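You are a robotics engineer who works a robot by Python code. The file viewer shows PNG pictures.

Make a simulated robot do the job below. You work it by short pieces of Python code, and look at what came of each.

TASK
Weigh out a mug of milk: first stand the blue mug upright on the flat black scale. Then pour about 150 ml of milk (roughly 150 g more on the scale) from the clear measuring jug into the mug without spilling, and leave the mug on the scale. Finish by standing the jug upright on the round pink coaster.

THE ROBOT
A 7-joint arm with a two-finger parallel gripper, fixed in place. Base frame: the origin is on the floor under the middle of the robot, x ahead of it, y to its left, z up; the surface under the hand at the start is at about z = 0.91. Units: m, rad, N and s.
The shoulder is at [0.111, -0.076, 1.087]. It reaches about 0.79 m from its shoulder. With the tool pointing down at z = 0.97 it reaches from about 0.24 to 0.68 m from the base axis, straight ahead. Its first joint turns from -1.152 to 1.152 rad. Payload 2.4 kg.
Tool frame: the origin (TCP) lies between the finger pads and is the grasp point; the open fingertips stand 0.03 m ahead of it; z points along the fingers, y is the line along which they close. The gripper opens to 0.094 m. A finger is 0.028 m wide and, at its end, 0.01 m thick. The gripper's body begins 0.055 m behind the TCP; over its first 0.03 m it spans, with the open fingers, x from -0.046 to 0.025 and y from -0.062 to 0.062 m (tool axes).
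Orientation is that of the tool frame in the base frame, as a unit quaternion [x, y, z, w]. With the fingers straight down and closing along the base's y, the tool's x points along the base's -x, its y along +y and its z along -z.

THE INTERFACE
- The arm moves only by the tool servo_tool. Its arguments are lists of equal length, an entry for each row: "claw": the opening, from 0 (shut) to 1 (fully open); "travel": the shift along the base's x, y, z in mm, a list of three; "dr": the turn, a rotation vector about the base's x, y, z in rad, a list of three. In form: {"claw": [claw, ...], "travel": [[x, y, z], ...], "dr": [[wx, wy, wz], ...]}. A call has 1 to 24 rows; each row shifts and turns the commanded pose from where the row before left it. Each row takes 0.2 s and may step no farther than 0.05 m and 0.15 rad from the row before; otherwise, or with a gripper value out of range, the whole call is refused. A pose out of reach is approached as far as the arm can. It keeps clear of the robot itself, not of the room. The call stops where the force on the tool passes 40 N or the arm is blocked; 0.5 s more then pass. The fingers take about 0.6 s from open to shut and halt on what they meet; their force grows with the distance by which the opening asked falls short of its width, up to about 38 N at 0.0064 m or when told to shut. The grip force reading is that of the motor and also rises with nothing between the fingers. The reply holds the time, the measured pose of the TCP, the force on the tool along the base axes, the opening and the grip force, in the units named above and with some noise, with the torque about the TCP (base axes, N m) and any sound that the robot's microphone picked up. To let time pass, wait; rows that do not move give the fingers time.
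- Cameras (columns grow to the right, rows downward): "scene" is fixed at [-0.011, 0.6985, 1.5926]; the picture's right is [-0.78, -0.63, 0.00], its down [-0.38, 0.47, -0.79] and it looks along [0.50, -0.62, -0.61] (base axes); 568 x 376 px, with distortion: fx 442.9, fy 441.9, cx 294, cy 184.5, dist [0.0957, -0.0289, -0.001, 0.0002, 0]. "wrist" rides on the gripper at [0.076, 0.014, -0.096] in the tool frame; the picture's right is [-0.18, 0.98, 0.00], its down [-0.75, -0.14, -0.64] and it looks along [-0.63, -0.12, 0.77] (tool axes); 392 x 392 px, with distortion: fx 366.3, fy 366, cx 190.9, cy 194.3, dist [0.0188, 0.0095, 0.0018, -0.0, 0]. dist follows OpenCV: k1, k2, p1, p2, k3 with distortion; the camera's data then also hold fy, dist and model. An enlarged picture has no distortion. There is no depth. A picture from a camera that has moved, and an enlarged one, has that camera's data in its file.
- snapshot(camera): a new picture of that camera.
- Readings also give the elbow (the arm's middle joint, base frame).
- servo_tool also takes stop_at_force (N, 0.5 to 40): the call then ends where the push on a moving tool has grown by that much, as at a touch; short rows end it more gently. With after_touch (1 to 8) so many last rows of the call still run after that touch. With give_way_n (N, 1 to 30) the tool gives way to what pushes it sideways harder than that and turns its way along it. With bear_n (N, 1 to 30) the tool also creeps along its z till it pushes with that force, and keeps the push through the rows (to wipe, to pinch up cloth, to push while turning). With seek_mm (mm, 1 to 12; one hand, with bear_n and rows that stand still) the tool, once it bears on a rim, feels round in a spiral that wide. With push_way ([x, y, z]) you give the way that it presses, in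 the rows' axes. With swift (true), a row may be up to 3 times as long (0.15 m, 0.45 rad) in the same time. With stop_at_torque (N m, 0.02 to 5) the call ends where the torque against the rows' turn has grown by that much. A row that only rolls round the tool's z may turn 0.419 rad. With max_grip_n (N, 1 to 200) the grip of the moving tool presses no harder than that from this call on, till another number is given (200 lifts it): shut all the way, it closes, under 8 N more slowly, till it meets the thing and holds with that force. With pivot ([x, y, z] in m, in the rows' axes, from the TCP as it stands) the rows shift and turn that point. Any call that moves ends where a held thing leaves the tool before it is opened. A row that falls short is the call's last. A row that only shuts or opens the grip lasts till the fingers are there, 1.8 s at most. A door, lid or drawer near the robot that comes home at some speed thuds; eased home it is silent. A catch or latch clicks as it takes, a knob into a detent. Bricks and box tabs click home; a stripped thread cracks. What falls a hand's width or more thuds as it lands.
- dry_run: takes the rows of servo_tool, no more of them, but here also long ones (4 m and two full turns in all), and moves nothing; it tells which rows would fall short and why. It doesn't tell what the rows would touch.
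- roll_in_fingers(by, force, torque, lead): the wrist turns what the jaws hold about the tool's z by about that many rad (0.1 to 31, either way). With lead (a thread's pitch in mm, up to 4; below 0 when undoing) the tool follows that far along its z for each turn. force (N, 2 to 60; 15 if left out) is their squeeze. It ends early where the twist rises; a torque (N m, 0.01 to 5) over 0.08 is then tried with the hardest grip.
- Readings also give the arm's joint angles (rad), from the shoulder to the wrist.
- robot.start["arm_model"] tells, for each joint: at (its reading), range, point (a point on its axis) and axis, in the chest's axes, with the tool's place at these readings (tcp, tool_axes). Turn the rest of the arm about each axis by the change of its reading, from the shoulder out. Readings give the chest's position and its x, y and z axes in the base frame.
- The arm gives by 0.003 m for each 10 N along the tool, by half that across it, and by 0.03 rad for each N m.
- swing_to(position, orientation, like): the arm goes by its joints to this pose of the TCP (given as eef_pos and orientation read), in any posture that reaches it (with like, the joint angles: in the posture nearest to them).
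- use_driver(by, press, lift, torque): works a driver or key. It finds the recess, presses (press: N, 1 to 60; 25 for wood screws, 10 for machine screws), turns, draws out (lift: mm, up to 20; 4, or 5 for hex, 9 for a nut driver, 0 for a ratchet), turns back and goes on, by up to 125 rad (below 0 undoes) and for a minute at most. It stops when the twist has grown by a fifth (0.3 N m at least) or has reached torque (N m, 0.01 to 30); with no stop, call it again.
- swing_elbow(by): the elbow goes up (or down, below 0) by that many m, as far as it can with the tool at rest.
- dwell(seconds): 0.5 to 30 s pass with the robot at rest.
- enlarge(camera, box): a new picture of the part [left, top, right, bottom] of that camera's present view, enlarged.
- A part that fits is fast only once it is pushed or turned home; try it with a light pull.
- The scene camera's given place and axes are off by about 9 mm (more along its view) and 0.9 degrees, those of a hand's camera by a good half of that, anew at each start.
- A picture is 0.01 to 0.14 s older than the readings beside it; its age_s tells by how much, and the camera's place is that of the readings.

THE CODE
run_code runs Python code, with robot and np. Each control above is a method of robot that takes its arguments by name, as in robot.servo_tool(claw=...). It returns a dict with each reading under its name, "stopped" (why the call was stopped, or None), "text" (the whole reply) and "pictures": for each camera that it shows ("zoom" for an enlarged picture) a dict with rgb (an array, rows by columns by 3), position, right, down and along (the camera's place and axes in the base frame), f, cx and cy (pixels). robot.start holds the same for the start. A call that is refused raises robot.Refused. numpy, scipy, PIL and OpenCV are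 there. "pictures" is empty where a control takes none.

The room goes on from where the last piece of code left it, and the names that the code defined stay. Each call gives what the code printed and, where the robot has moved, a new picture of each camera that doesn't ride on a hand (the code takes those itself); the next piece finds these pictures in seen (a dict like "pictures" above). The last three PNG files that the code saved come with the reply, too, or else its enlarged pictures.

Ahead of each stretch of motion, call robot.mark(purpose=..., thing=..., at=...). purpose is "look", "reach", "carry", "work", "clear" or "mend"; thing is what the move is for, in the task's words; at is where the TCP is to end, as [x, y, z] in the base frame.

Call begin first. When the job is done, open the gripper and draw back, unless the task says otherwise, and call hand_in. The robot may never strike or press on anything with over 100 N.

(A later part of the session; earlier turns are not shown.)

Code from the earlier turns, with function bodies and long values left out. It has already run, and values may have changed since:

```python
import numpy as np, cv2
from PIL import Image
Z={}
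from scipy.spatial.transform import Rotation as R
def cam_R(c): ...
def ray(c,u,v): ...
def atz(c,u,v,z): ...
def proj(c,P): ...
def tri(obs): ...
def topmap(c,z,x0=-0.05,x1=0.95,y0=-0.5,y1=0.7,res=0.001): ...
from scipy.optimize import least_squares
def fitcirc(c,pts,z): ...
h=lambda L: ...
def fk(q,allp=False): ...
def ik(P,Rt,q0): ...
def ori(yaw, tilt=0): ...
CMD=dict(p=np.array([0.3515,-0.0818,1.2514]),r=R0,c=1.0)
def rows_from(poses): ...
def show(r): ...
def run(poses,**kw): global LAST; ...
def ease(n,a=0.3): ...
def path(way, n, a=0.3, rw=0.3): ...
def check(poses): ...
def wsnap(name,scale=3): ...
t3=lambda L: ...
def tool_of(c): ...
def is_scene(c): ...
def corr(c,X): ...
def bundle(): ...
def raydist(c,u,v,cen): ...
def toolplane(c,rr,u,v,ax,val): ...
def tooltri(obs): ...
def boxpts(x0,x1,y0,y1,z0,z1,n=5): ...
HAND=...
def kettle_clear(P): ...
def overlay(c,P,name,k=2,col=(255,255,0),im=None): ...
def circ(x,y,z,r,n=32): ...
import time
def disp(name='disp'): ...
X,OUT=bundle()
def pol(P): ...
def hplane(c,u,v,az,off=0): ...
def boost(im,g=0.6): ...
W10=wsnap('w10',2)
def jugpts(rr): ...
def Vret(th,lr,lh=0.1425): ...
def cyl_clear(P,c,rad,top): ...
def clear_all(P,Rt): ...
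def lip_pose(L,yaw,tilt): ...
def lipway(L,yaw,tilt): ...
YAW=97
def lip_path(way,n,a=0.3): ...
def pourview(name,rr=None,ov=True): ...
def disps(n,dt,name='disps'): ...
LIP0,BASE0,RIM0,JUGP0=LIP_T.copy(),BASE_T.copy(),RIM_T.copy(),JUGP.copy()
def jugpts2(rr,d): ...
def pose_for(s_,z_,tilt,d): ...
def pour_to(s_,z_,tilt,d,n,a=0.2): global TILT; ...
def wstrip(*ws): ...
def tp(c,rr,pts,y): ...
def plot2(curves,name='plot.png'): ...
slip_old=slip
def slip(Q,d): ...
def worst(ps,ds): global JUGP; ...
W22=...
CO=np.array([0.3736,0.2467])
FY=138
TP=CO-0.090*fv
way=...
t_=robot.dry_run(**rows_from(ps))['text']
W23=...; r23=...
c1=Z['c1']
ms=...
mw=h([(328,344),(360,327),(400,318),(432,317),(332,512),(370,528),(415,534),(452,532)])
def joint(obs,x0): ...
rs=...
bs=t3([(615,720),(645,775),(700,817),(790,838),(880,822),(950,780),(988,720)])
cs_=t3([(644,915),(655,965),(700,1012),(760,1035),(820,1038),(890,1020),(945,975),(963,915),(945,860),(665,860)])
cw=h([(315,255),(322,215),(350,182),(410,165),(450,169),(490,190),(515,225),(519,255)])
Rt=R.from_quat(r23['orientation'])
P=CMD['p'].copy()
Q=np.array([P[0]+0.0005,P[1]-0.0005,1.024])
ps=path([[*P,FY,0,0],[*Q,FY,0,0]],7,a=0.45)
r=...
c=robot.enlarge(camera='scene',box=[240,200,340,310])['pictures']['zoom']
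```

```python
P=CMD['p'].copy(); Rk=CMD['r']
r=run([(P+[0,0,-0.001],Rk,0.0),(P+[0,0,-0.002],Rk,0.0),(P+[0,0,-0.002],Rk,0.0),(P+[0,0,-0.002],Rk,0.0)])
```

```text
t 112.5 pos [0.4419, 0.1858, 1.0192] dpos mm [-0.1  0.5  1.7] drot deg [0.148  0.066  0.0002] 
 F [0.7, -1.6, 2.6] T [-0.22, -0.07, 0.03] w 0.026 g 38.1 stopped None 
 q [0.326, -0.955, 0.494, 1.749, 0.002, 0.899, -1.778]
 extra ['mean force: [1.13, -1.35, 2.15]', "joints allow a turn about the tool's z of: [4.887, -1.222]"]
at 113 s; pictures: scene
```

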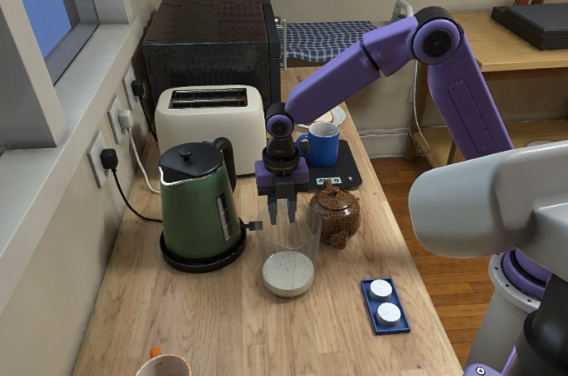

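```python
robot.mark(purpose='clear',thing='clear measuring jug',at=[0.42,0.15,1.20])
P=CMD['p'].copy()
r=run([(P,ori(FY),0.4),(P,ori(FY),0.55),(P,ori(FY),0.55)])
way=[[*P,FY,0,0.55],[P[0]+0.001,P[1]-0.001,1.09,FY,0,0.6],[0.436,0.172,1.155,FY,0,0.9],[0.42,0.15,1.20,FY,0,1.0]]
ps=path(way,9,a=0.35); print(min(kettle_clear(p+Rt.apply(HAND)) for p,Rt,c in ps))
r25=run(ps)
time.sleep(0.5)
W25=wsnap('w25',2)
c=robot.enlarge(camera='scene',box=[240,200,340,310])['pictures']['zoom']; Z['c3']=c
im=overlay(c,circ(*CO,0.914,0.0447),'c3',k=2)
c=robot.enlarge(camera='scene',box=[280,105,375,205])['pictures']['zoom']
Image.fromarray(c['rgb']).resize((1704,1131),Image.LANCZOS).save('fin.png')
```

```text
t 113.8 pos [0.4408, 0.1863, 1.0173] dpos mm [-1.2  1.  -0.2] drot deg [ 0.2139 -0.0821  0.0566] 
 F [-0.2, -0.1, 0.3] T [0.03, -0.01, -0.02] w 0.0519 g 0.0 stopped None 
 q [0.326, -0.956, 0.496, 1.752, 0.003, 0.892, -1.778]
 extra ['mean force: [0.21, -0.03, -0.44]', "joints allow a turn about the tool's z of: [4.887, -1.222]"]
0.031219898467753845
t 115.9 pos [0.418, 0.152, 1.2009] dpos mm [-2.   2.   0.9] drot deg [ 0.2139 -0.0821  0.0566] 
 F [-0.3, -0.1, 0.1] T [0.0, 0.03, -0.02] w 0.0916 g 0.1 stopped None 
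 q [0.286, -0.866, 0.171, 1.513, 0.002, 1.456, -1.827]
 extra ["joints allow a turn about the tool's z of: [5.061, -1.222]"]
at 116 s; pictures: scene, w25.png, c3.png, fin.png
```

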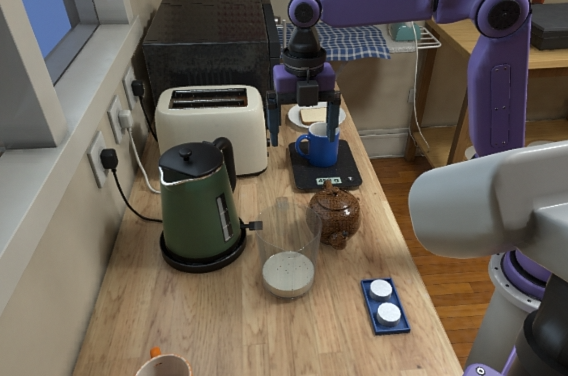

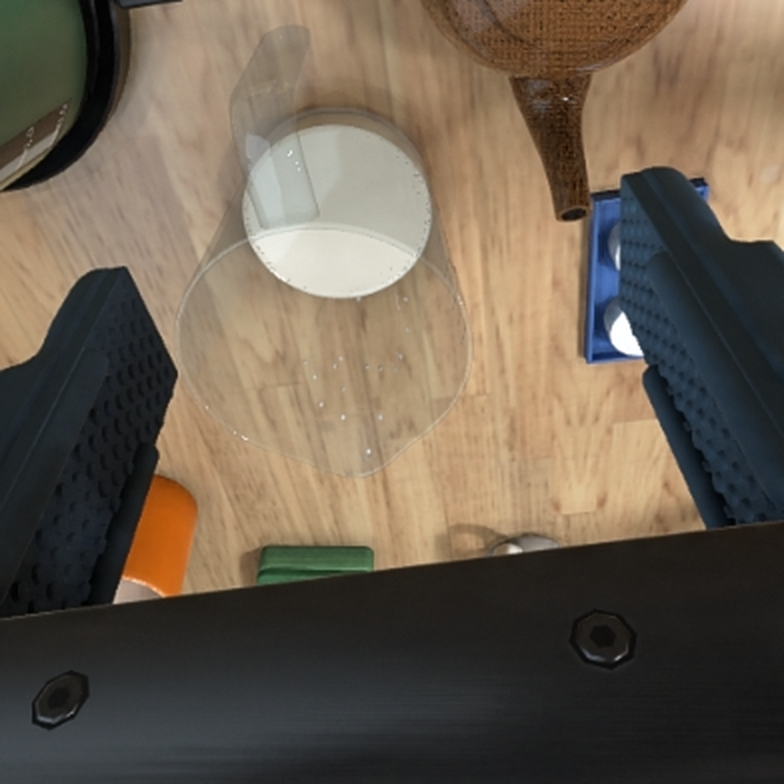

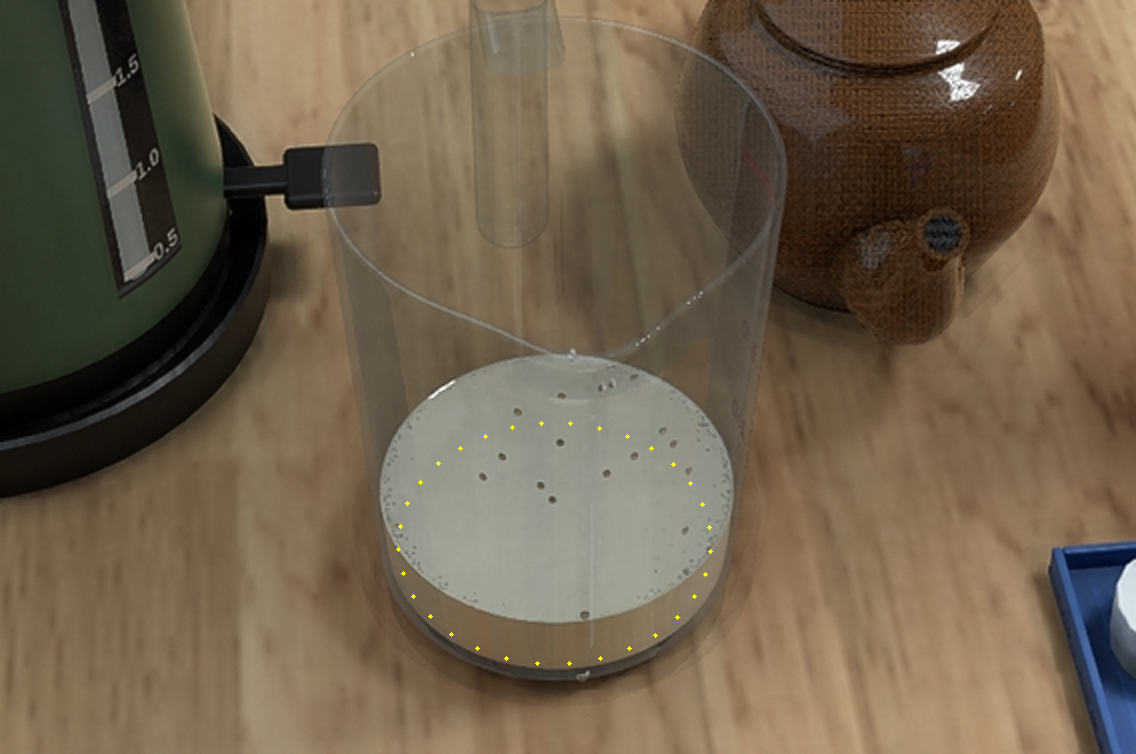

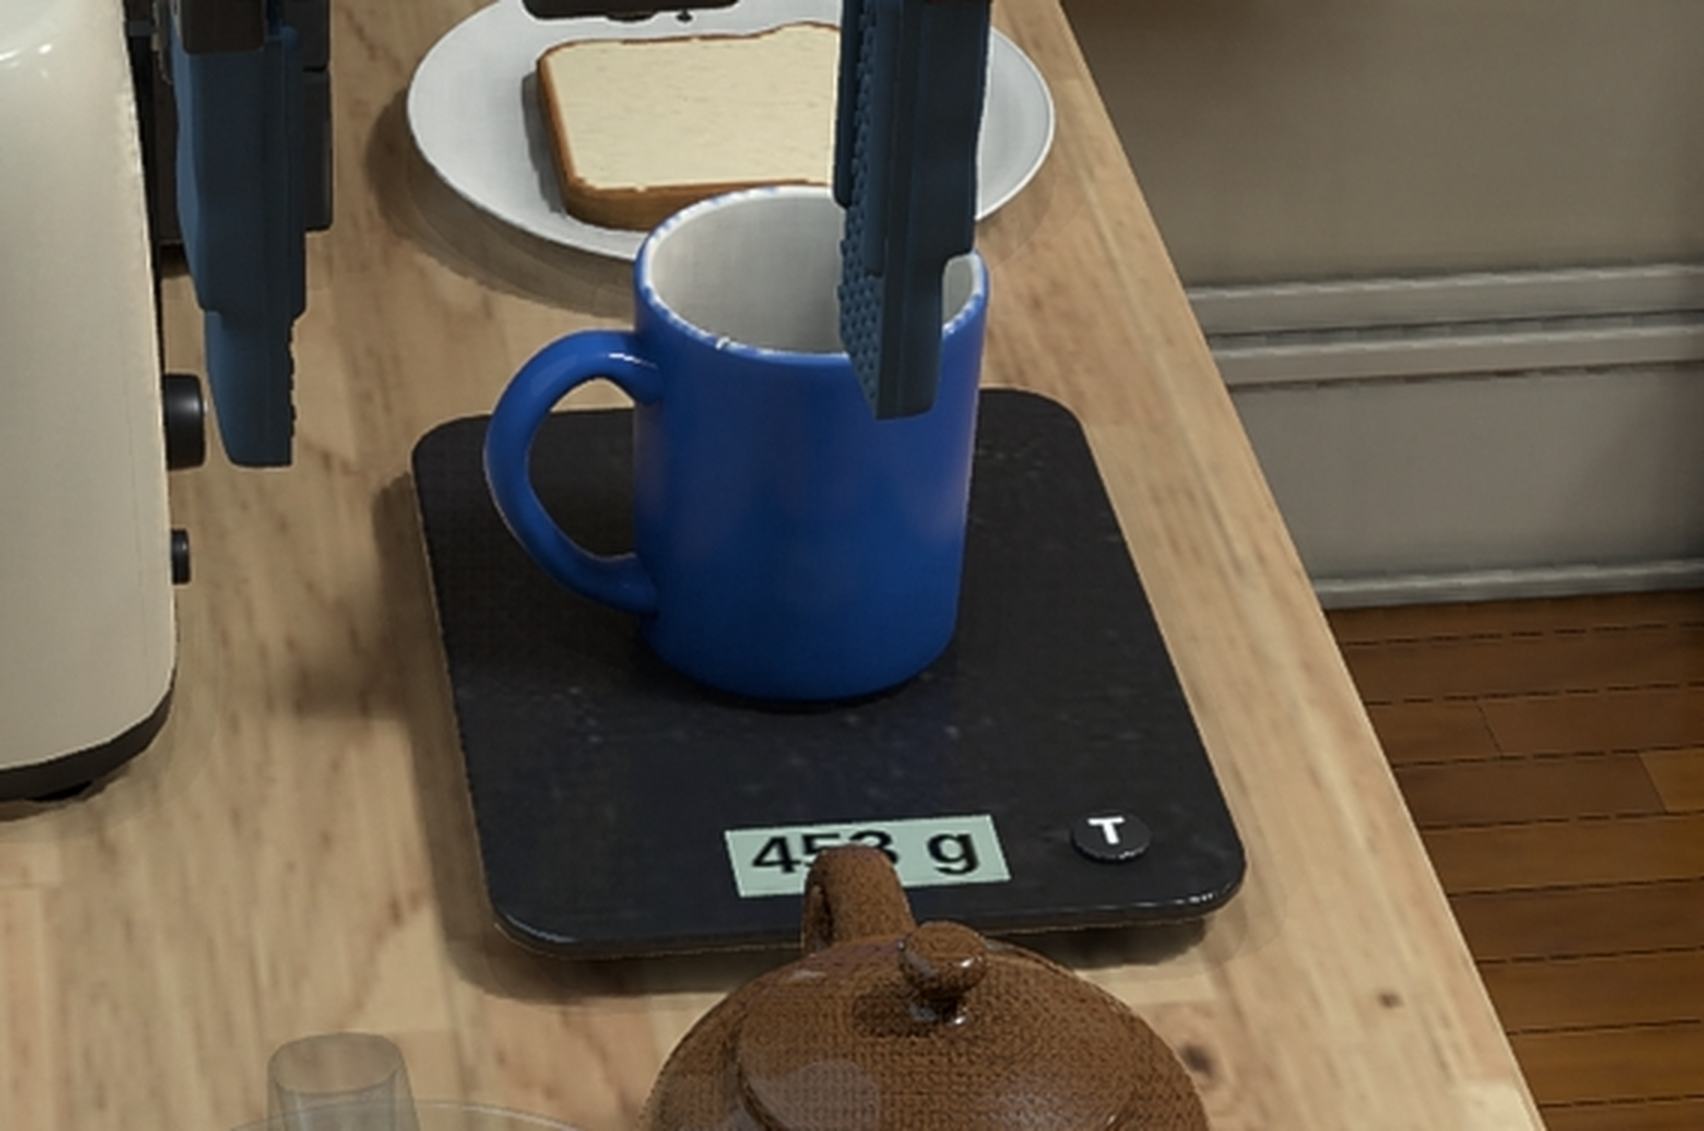

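Request:
hand_in()

```text
Handed in.
```

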